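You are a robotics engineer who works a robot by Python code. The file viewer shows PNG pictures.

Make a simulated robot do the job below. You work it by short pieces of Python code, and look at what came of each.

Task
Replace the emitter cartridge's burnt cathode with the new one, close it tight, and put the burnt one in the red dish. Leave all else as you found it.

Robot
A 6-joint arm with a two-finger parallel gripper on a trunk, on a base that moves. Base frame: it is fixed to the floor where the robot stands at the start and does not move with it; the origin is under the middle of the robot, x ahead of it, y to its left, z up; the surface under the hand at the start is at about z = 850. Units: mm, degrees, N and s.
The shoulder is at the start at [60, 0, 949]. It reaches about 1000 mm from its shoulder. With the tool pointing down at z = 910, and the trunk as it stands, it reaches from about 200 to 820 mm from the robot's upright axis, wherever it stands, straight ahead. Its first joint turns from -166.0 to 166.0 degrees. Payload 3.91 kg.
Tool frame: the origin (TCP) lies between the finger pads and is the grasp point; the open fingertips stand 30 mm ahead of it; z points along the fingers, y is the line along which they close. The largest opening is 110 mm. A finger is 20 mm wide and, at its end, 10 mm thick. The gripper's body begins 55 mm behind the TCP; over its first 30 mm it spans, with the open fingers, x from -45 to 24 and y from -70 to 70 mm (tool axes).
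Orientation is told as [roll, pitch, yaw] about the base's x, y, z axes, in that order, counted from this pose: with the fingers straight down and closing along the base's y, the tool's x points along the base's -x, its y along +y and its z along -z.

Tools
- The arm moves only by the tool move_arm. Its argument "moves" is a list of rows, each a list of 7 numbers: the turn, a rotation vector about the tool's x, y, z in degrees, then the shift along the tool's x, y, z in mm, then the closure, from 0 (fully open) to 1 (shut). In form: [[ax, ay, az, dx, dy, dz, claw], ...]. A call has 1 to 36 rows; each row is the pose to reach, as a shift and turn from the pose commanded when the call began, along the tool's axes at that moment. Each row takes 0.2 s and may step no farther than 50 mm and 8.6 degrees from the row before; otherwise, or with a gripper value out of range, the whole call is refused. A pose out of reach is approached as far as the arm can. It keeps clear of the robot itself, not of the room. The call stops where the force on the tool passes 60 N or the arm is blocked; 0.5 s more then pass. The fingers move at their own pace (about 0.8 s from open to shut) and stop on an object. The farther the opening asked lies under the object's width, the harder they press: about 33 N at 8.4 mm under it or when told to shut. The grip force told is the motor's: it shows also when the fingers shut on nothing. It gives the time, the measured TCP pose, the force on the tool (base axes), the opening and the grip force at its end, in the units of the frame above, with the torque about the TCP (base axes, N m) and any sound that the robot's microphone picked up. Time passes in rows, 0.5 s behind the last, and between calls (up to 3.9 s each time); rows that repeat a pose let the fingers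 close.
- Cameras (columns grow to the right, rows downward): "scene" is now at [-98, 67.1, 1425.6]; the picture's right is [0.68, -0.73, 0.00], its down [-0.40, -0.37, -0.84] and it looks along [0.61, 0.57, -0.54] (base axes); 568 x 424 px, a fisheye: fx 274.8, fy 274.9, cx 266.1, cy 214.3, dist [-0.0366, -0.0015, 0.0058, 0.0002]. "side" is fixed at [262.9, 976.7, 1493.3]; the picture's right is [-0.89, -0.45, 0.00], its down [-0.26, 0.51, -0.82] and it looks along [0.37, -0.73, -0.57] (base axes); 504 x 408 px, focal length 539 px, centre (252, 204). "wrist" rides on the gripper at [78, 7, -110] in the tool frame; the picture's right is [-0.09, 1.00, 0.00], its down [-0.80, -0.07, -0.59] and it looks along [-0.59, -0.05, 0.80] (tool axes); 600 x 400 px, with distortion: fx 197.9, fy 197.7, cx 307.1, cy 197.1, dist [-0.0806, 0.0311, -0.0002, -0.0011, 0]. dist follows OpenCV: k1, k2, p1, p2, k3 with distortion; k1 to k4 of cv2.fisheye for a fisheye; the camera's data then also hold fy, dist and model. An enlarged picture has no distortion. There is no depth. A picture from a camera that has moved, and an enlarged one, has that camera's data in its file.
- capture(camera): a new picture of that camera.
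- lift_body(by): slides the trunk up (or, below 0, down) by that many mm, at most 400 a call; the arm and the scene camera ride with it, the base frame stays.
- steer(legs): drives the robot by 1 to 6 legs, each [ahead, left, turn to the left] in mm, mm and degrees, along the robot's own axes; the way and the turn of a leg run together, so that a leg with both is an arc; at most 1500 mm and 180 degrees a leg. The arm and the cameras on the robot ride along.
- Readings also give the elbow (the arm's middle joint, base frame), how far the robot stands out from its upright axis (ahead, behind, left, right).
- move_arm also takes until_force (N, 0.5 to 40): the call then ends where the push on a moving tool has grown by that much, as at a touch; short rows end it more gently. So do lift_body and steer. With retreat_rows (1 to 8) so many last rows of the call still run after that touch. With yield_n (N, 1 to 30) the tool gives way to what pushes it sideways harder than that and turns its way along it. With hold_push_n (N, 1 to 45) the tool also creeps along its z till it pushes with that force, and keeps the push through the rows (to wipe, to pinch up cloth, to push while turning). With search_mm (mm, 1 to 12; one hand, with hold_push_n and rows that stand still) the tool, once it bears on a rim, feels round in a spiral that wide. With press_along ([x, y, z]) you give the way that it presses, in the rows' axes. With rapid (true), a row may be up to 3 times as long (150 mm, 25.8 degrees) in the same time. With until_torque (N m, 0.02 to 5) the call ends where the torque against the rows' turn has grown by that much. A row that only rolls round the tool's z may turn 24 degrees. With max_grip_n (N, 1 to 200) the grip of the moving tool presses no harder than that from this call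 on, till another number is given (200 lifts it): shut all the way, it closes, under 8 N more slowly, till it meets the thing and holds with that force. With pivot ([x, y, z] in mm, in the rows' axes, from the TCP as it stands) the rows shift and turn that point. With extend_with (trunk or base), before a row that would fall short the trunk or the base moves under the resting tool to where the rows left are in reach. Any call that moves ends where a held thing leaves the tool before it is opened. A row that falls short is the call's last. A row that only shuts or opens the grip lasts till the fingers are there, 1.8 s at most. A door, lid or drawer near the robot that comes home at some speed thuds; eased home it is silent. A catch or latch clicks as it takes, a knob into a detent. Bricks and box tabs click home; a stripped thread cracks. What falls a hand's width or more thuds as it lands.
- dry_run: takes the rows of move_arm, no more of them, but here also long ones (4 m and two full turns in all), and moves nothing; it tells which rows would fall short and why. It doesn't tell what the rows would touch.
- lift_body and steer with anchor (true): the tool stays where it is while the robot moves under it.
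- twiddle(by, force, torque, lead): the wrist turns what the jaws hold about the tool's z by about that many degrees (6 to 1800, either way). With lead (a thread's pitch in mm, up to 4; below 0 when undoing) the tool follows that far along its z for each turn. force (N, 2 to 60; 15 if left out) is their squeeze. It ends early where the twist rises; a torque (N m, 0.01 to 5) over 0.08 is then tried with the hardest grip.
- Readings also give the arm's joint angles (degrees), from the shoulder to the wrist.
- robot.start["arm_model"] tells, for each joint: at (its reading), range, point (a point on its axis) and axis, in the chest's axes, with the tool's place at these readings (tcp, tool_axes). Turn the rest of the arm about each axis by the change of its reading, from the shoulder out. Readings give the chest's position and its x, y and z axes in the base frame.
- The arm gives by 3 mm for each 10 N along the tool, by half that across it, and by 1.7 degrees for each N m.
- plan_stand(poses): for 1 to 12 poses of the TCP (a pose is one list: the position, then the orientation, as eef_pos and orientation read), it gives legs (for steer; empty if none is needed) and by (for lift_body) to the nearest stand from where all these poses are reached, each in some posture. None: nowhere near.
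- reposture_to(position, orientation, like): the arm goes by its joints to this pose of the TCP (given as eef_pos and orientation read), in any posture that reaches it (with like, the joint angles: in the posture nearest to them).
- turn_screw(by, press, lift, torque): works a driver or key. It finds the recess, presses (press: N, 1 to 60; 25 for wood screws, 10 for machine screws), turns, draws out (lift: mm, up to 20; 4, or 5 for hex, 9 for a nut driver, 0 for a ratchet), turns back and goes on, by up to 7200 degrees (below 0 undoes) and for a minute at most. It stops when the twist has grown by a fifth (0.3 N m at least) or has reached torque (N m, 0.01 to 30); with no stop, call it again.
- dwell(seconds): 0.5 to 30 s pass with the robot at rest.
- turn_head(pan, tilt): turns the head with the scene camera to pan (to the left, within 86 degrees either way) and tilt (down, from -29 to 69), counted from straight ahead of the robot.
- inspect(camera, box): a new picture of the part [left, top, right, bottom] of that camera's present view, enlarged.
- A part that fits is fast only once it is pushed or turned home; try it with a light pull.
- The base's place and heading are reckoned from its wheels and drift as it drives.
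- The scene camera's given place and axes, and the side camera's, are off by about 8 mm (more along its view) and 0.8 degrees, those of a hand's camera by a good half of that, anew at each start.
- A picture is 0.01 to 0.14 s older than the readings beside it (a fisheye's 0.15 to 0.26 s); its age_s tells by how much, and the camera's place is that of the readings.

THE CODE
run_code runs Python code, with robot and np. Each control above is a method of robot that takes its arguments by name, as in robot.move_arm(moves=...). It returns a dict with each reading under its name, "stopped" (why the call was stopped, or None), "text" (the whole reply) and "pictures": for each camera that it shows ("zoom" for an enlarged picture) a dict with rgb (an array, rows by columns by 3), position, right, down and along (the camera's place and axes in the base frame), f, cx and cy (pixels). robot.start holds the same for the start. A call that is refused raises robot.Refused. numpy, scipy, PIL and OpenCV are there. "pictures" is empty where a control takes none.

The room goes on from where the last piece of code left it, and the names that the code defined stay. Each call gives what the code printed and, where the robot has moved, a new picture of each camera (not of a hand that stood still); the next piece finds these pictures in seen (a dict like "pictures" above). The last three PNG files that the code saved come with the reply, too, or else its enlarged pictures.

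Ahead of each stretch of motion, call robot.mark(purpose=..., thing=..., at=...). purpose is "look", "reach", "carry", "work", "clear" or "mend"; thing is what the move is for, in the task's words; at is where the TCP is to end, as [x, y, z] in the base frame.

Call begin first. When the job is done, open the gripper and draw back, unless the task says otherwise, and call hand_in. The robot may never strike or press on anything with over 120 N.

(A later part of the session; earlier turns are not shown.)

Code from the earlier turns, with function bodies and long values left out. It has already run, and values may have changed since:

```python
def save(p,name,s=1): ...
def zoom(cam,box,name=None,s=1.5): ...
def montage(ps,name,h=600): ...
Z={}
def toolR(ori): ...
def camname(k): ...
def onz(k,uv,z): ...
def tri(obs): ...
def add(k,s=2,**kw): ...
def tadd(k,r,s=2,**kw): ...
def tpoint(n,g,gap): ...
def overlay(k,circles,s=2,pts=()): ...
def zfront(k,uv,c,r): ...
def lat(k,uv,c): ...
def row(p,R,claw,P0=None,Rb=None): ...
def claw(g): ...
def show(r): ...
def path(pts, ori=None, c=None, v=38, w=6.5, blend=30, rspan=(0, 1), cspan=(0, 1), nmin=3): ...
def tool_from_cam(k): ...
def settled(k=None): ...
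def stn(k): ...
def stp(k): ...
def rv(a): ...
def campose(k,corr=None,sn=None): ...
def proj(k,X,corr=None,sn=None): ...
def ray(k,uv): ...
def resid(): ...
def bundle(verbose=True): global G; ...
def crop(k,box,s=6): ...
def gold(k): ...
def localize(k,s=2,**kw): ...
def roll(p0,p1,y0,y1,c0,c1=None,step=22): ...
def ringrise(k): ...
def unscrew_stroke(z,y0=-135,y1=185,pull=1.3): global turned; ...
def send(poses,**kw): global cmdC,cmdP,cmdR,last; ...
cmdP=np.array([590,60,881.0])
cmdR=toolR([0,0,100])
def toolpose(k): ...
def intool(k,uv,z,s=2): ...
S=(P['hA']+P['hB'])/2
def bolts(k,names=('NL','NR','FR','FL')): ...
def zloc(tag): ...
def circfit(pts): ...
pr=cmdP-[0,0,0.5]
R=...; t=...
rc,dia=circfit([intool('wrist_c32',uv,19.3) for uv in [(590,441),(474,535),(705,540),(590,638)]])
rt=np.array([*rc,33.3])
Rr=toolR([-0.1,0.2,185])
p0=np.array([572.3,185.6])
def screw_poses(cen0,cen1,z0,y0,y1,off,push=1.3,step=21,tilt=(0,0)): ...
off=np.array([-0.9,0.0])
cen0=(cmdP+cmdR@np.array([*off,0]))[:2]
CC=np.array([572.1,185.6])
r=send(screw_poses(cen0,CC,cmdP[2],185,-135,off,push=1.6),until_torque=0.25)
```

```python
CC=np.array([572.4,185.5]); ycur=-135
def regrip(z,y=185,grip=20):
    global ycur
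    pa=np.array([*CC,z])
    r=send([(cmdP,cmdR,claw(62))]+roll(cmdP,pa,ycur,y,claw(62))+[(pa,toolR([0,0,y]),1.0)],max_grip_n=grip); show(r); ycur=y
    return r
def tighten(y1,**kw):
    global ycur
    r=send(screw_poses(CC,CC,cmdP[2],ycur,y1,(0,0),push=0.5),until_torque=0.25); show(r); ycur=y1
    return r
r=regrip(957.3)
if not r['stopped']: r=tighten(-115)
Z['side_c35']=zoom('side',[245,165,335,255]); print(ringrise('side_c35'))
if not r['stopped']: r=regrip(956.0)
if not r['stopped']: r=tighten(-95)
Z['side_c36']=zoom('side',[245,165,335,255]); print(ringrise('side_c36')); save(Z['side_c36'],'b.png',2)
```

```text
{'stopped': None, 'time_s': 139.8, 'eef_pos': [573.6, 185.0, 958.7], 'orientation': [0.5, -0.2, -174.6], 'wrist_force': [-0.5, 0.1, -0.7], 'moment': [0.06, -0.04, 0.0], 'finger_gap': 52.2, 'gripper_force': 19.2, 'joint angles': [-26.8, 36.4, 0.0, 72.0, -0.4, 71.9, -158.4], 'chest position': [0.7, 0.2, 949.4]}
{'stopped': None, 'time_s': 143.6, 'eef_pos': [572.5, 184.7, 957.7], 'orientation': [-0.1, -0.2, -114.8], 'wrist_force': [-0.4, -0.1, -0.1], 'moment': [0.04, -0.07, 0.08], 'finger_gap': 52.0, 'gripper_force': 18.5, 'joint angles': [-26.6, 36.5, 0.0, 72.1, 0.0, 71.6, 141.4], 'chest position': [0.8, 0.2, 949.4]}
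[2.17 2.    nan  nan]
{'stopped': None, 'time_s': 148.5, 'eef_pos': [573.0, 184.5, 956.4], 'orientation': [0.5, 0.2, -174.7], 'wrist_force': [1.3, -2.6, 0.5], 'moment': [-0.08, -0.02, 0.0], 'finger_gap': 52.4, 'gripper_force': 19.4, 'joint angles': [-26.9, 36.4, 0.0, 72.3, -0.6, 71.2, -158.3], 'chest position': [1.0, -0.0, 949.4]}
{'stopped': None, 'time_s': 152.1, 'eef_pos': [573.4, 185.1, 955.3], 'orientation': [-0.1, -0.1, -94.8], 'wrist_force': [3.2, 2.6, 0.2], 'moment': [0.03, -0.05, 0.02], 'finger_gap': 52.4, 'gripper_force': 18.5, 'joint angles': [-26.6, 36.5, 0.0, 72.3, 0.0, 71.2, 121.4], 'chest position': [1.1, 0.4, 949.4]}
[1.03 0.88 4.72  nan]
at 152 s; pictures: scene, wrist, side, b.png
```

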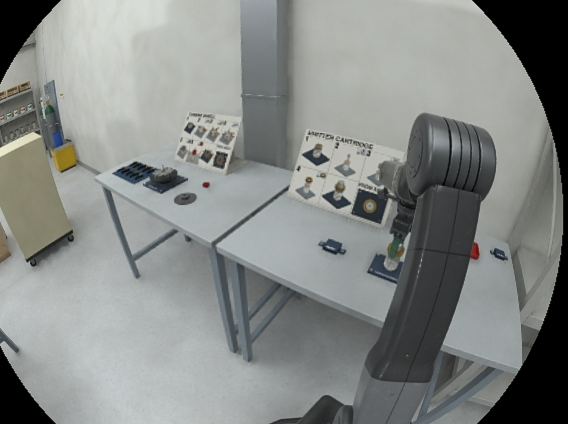

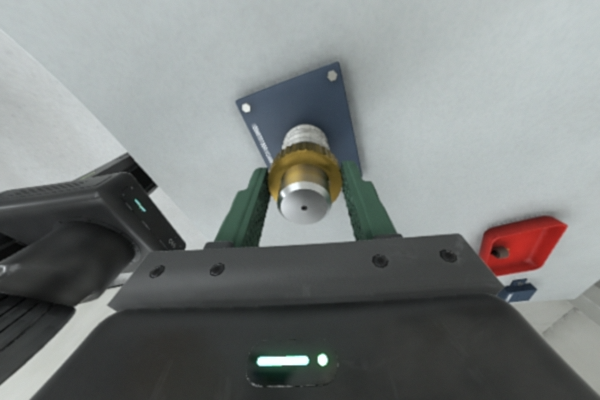

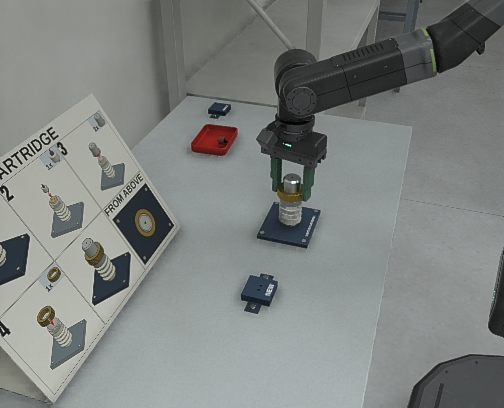

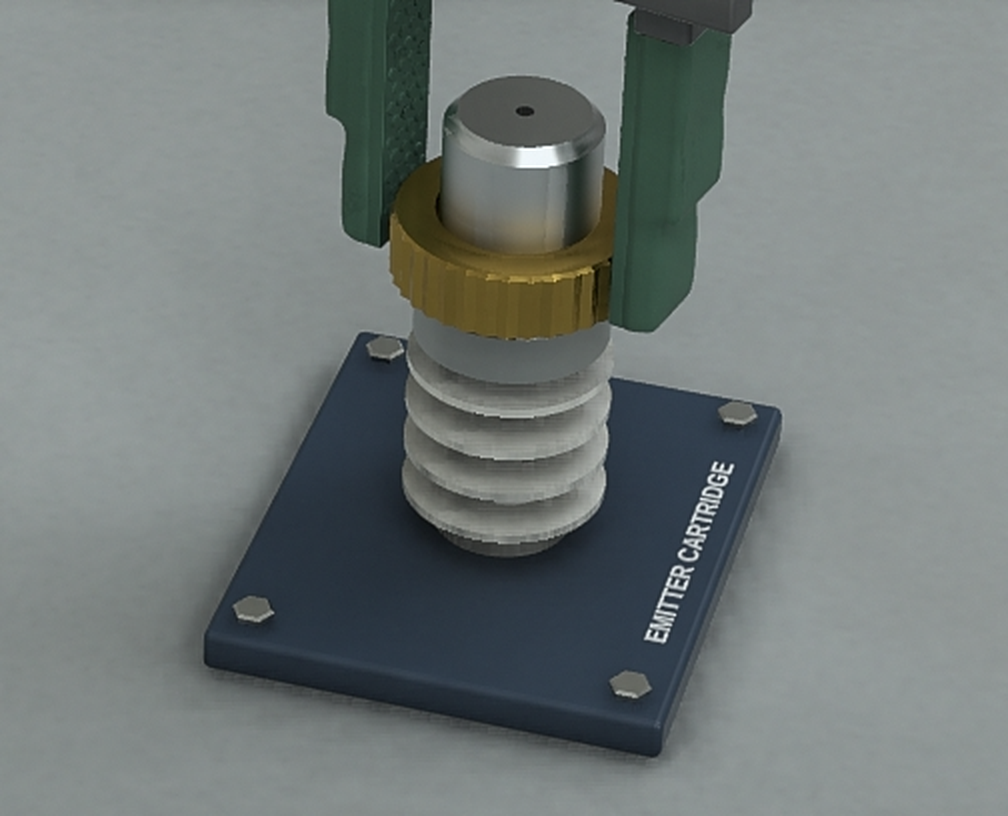

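```python
CC=np.array([572.6,185.6])
r=regrip(955.0,grip=200)
z0=cmdP[2]
ang=np.cumsum([7,15,21,21,21,21,17,12,8,5]+[3.5]*26)
poses=[(np.array([*CC,z0-0.3-1.5*a/360]),toolR([0,0,185-a]),1.0) for a in ang]
r=send(poses,until_torque=0.4); print(r['text'])
Z['side_c37']=zoom('side',[245,165,335,255]); print(ringrise('side_c37')); montage([crop(k,(185,50,335,200),4) for k in ('side_c','side_c37')],'b.png',600)
Z['wrist_c37']=zoom('wrist',[225,100,390,240]); save(Z['wrist_c37'],'a.png',2); print(settled('wrist_c37'))
```

```text
{'stopped': None, 'time_s': 157.6, 'eef_pos': [573.7, 184.7, 956.5], 'orientation': [0.3, -0.2, -174.9], 'wrist_force': [-1.7, -0.5, -0.5], 'moment': [0.01, 0.02, 0.01], 'finger_gap': 52.4, 'gripper_force': 32.7, 'joint angles': [-26.7, 36.5, 0.0, 72.1, -0.2, 71.7, -158.4], 'chest position': [0.7, 0.2, 949.4]}
time_s: 163.4
eef_pos: [572.8, 184.3, 956.1]
orientation: [-0.1, 0.1, 3.7]
wrist_force: [-1.9, 0.9, 0.4]
moment: [-0.06, -0.01, -0.23]
finger_gap: 52.5
gripper_force: 32.8
joint angles: [-26.7, 36.6, 0.0, 72.1, -0.2, 71.5, 23.0]
elbow: [251.7, 95.7, 1325.3]
joints allow a turn about the tool's z of: [150.0, -190.0]
trunk travel left (down, up): [-364.0, 176.0]
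robot x, y, heading: [2.0, -2.0, -0.1]
stands out: [622.0, 280.0, 295.0, 280.0]
chest position: [0.6, 0.3, 949.3]
chest axes: [[1.0, 0.0, -0.001], [0.0, 1.0, -0.0009], [0.001, 0.0009, 1.0]]
head pan, tilt: [43.0, 33.0]
stopped in row 21: the torque grew by the amount asked; the commanded pose is now the measured one
[-2.24 -1.75  0.03 -0.14]
{'eef_pos': array([573.41907373, 185.05621829, 954.22712311]), 'orientation': array([-0.19347437,  0.14257855,  3.69829112]), 'finger_gap': 52.5}
at 163 s; pictures: scene, wrist, side, b.png, a.png
```

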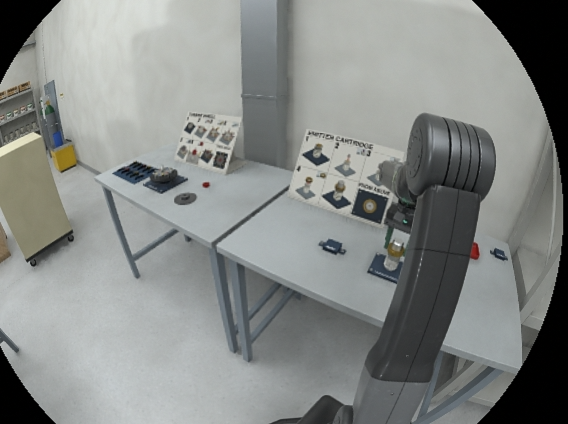

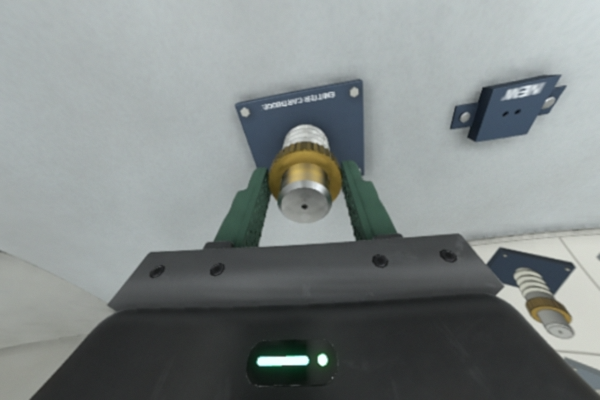

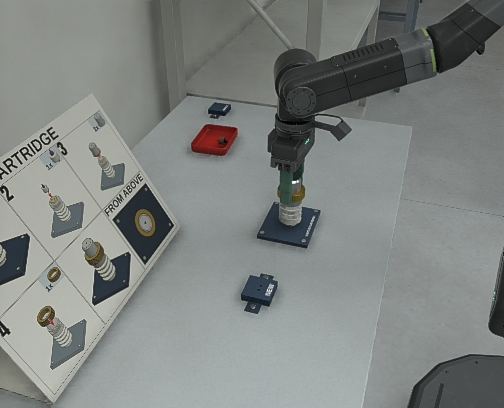

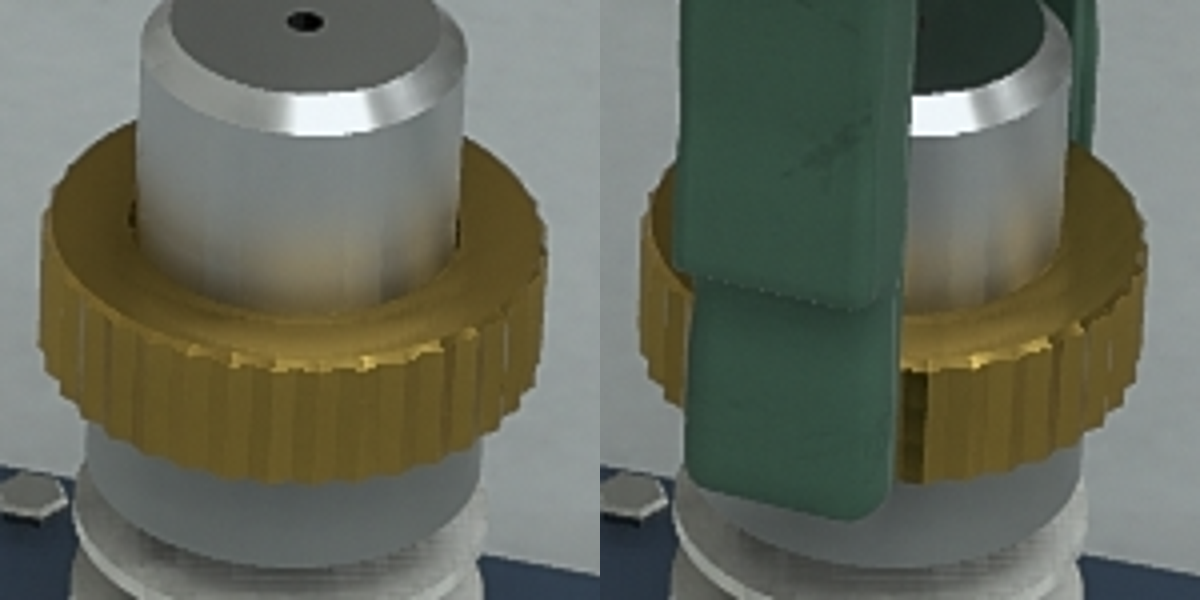

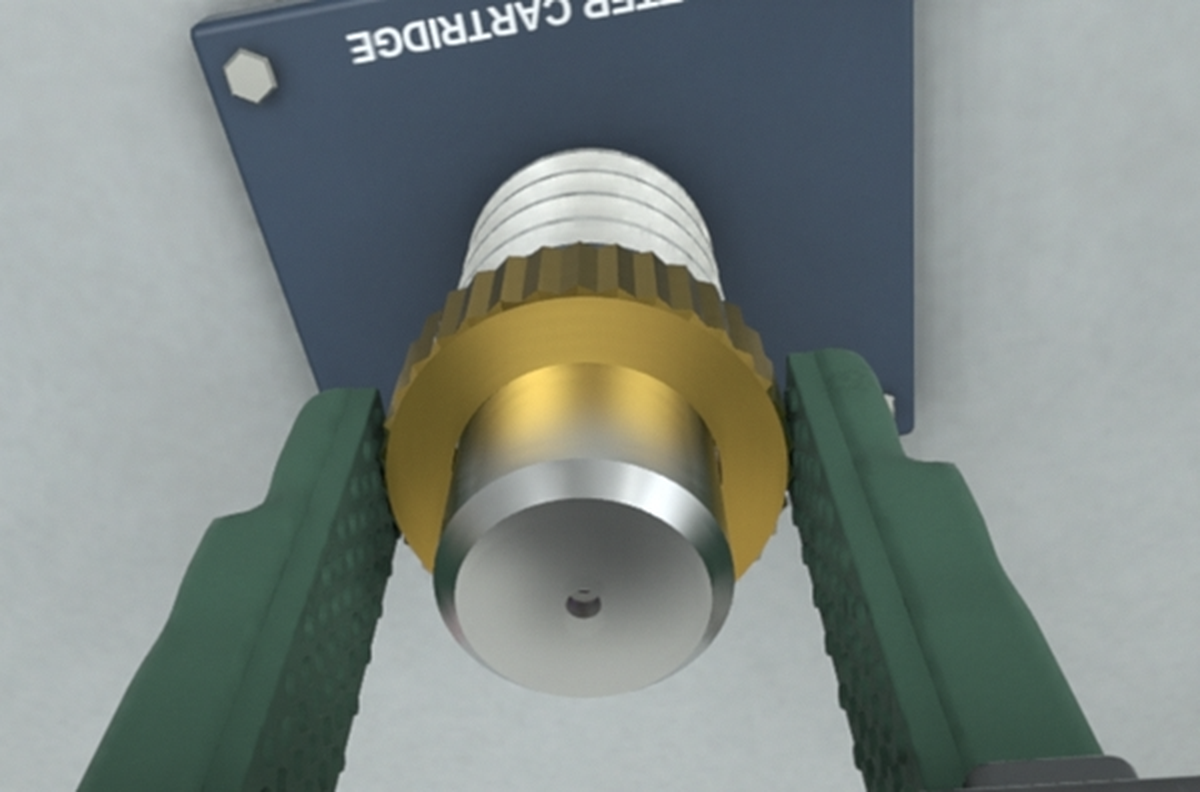

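```python
Rb=cmdR.copy(); pb=cmdP.copy()
r=send([(pb,Rb@rv([0,0,a]),1.0) for a in (0.5,1.0,1.5,2.0,2.5)],until_torque=0.78); print(r['text'])
```

```text
time_s: 164.6
eef_pos: [572.7, 184.3, 956.1]
orientation: [-0.2, 0.1, 2.6]
wrist_force: [-2.2, 0.6, 0.2]
moment: [0.05, -0.02, 0.32]
finger_gap: 52.5
gripper_force: 32.6
joint angles: [-26.7, 36.5, 0.0, 72.3, -0.2, 71.3, 24.2]
elbow: [251.7, 95.7, 1325.3]
joints allow a turn about the tool's z of: [140.0, -190.0]
trunk travel left (down, up): [-364.0, 176.0]
robot x, y, heading: [2.1, -2.0, -0.1]
stands out: [621.0, 280.0, 295.0, 280.0]
chest position: [0.7, 0.2, 949.4]
chest axes: [[1.0, 0.0, -0.001], [0.0, 1.0, -0.0008], [0.001, 0.0008, 1.0]]
head pan, tilt: [43.0, 33.0]
at 165 s; pictures: scene, wrist, side
```

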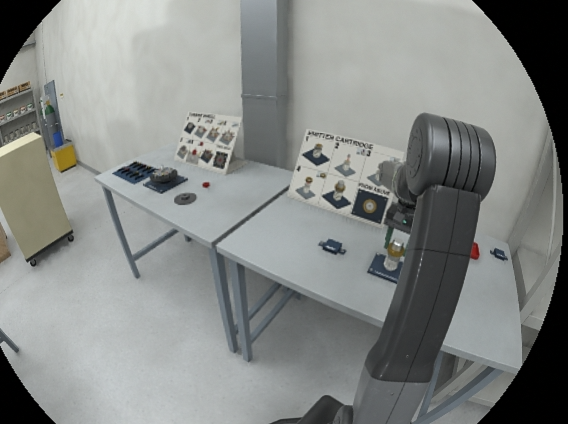

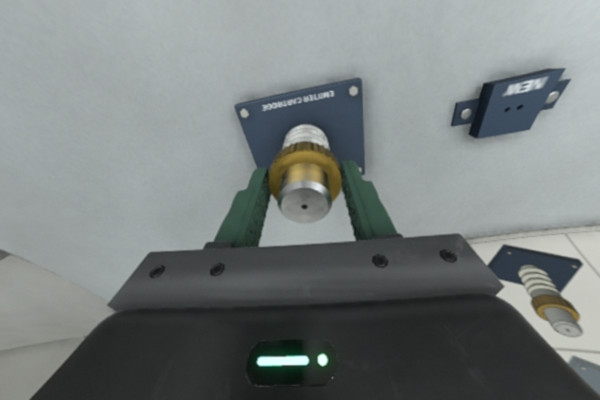

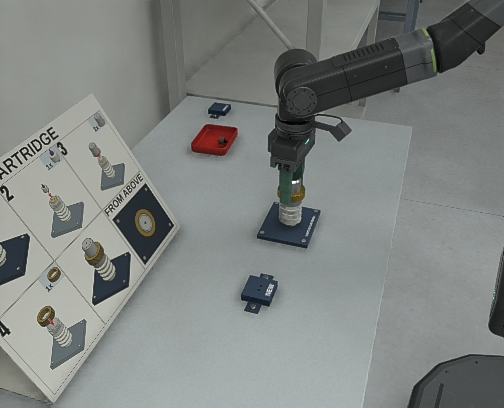

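```python
Z['side_c38']=zoom('side',[262,170,322,220])
Rb=cmdR.copy()
r=send([(pb,Rb@rv([0,0,a]),1.0) for a in (0.5,1.0)],until_torque=0.3); print(r['text'])
Z['side_c39']=zoom('side',[262,170,322,220]); montage([crop(k,(150,100,350,260),4) for k in ('side_c38','side_c39')],'b.png',640)
```

```text
time_s: 165.3
eef_pos: [572.8, 184.3, 956.1]
orientation: [-0.2, 0.1, 1.8]
wrist_force: [-1.2, -0.4, -0.1]
moment: [0.01, 0.03, 0.56]
finger_gap: 52.5
gripper_force: 32.9
joint angles: [-26.7, 36.5, 0.0, 72.2, -0.2, 71.4, 25.0]
elbow: [251.7, 95.7, 1325.3]
joints allow a turn about the tool's z of: [140.0, -190.0]
trunk travel left (down, up): [-364.0, 176.0]
robot x, y, heading: [2.1, -2.0, -0.1]
stands out: [622.0, 280.0, 295.0, 280.0]
chest position: [0.7, 0.2, 949.4]
chest axes: [[1.0, 0.0, -0.0011], [0.0, 1.0, -0.0007], [0.0011, 0.0007, 1.0]]
head pan, tilt: [43.0, 33.0]
at 165 s; pictures: scene, wrist, side, b.png
```

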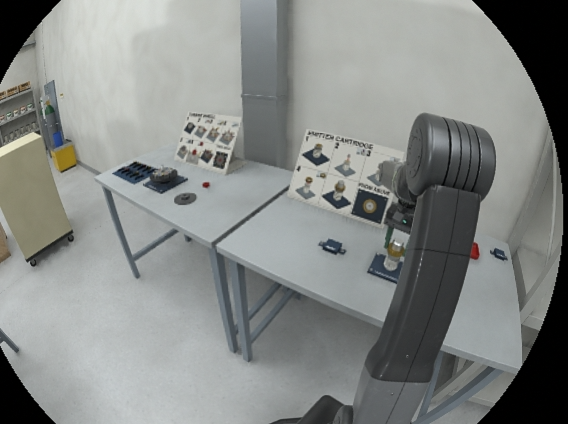

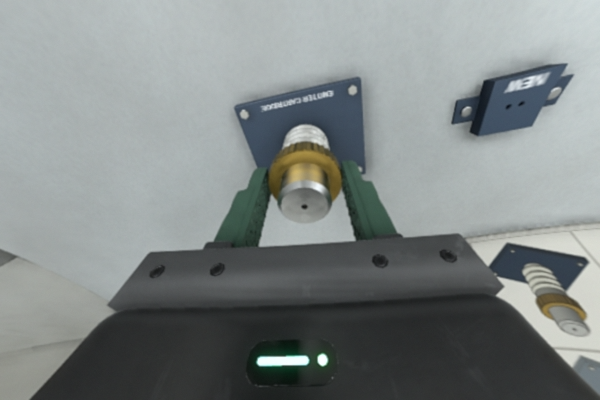

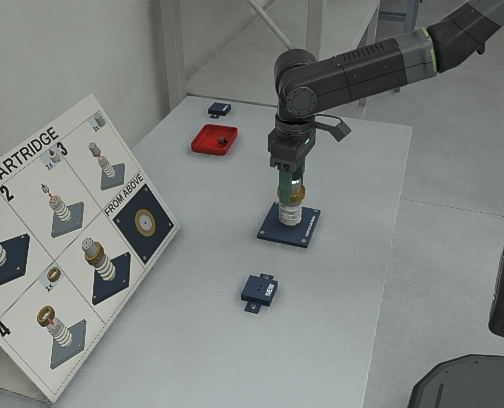

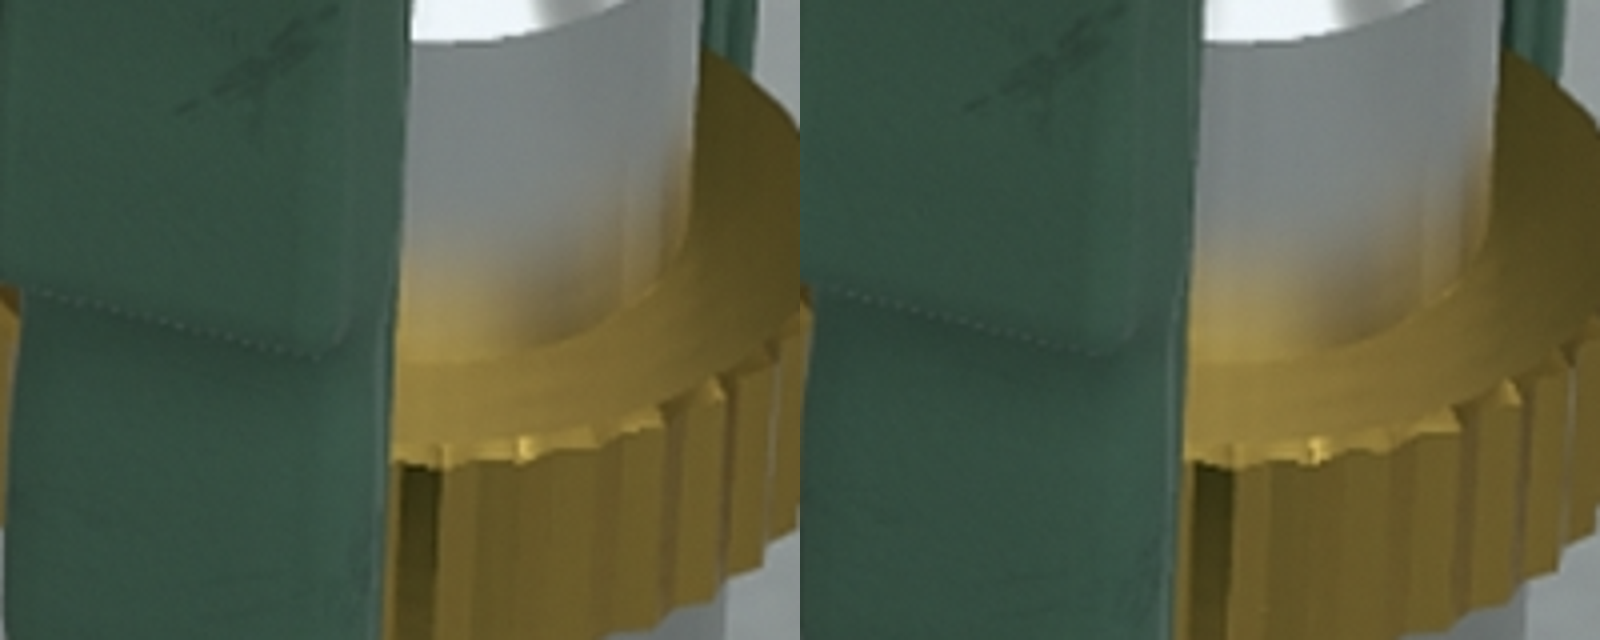

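```python
robot.mark(purpose='clear',thing="emitter cartridge",at=[520,165,1090])
r=send([(cmdP,cmdR,claw(72))]); show(r)
r=send(path([[cmdP[0],cmdP[1],1045],[520,165,1090]],c=0.0,blend=[40],cspan=(0.1,0.9))); print(r['text'])
Z['side_c40']=zoom('side',[245,165,335,255]); print(ringrise('side_c40')); montage([Z['side_c'],Z['side_c40']],'a.png',750)
Z['side_d40']=zoom('side',[180,90,260,165]); montage([Z['side_d'],Z['side_d40']],'b.png',650)
Z['wrist_c40']=zoom('wrist',[270,135,370,225]); save(Z['wrist_c40'],'c.png',2)
```

```text
{'stopped': None, 'time_s': 166.3, 'eef_pos': [573.3, 184.3, 956.9], 'orientation': [0.0, -0.2, 0.8], 'wrist_force': [-0.4, 0.0, 0.0], 'moment': [-0.01, 0.02, 0.01], 'finger_gap': 72.7, 'gripper_force': 0.0, 'joint angles': [-26.6, 36.4, 0.0, 72.3, -0.1, 71.0, 25.8], 'chest position': [0.8, 0.2, 949.4]}
time_s: 168.0
eef_pos: [518.7, 163.5, 1091.4]
orientation: [-0.1, -0.3, 0.8]
wrist_force: [0.5, -0.2, 0.4]
moment: [0.01, 0.0, 0.0]
finger_gap: 109.5
gripper_force: 0.1
joint angles: [-27.3, 23.3, 0.0, 69.5, -0.1, 86.9, 26.6]
elbow: [172.0, 57.6, 1361.8]
joints allow a turn about the tool's z of: [140.0, -190.0]
trunk travel left (down, up): [-364.0, 176.0]
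robot x, y, heading: [2.1, -2.0, -0.1]
stands out: [567.0, 280.0, 280.0, 280.0]
chest position: [0.4, 0.1, 949.4]
chest axes: [[1.0, 0.0, -0.0008], [0.0, 1.0, -0.0006], [0.0008, 0.0006, 1.0]]
head pan, tilt: [43.0, 33.0]
[0.08 0.01 0.03 0.03]
at 168 s; pictures: scene, wrist, side, a.png, b.png, c.png
```

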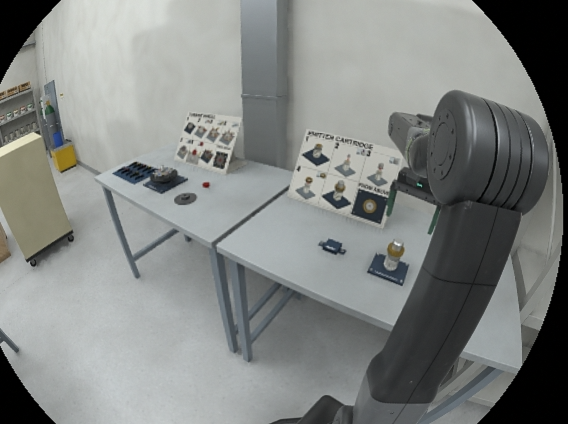

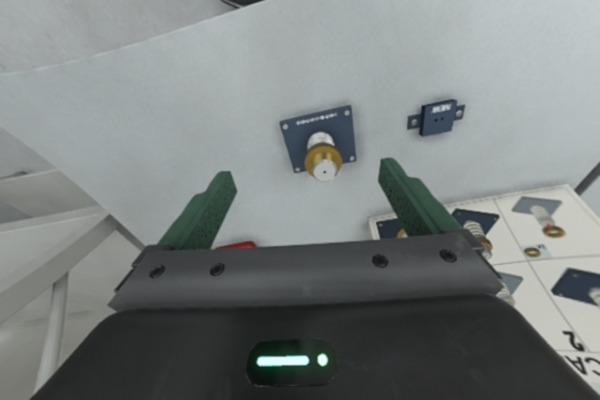

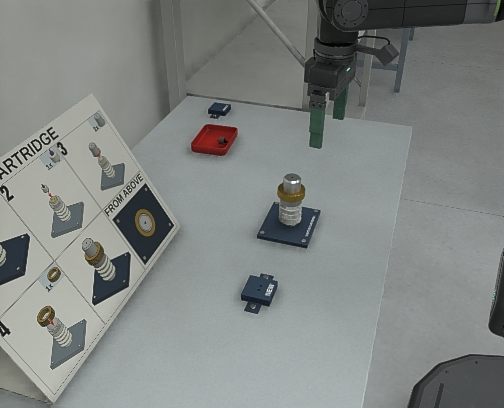

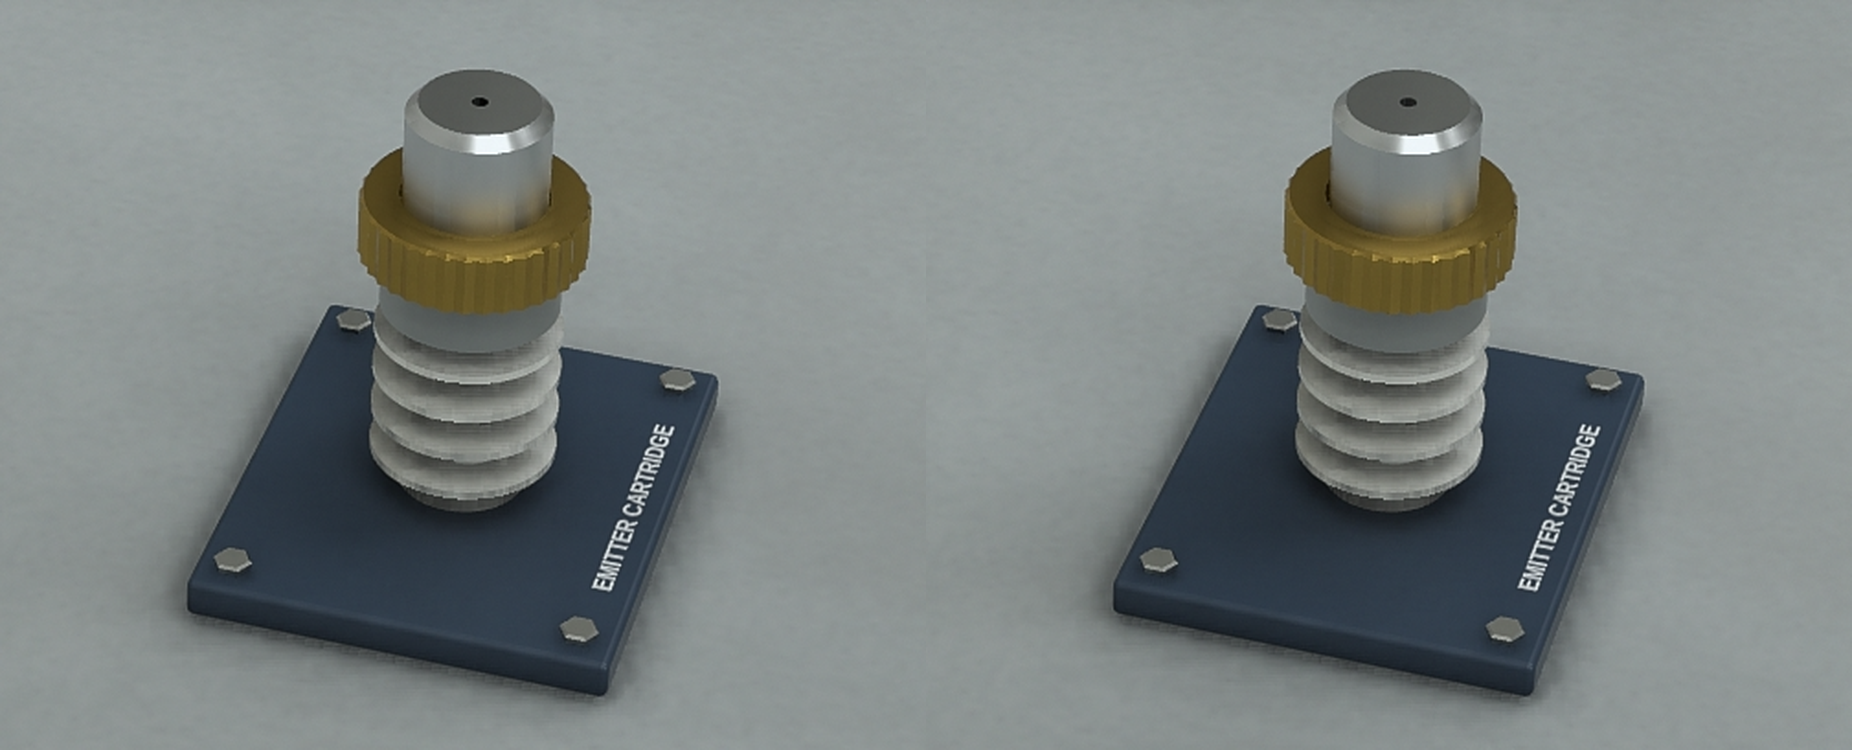

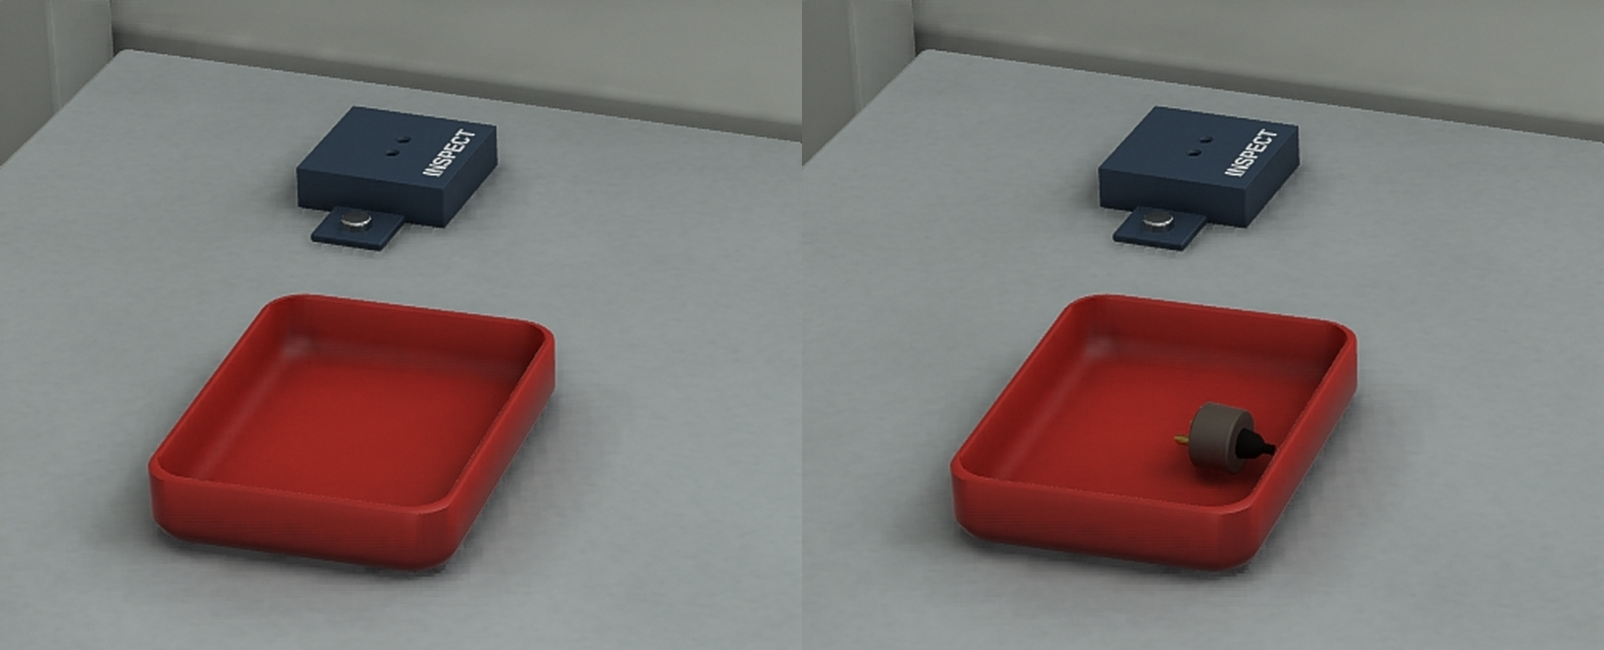

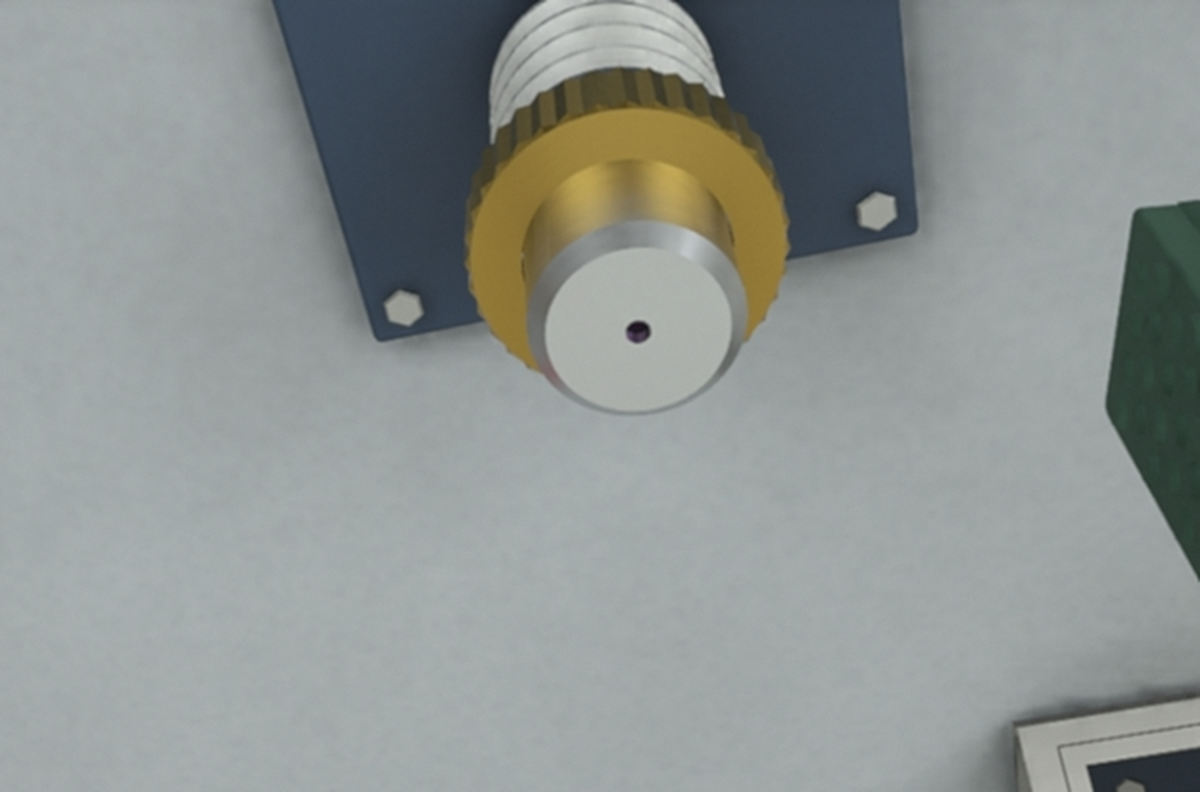

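Request:
hand_in()

```text
Handed in.
```

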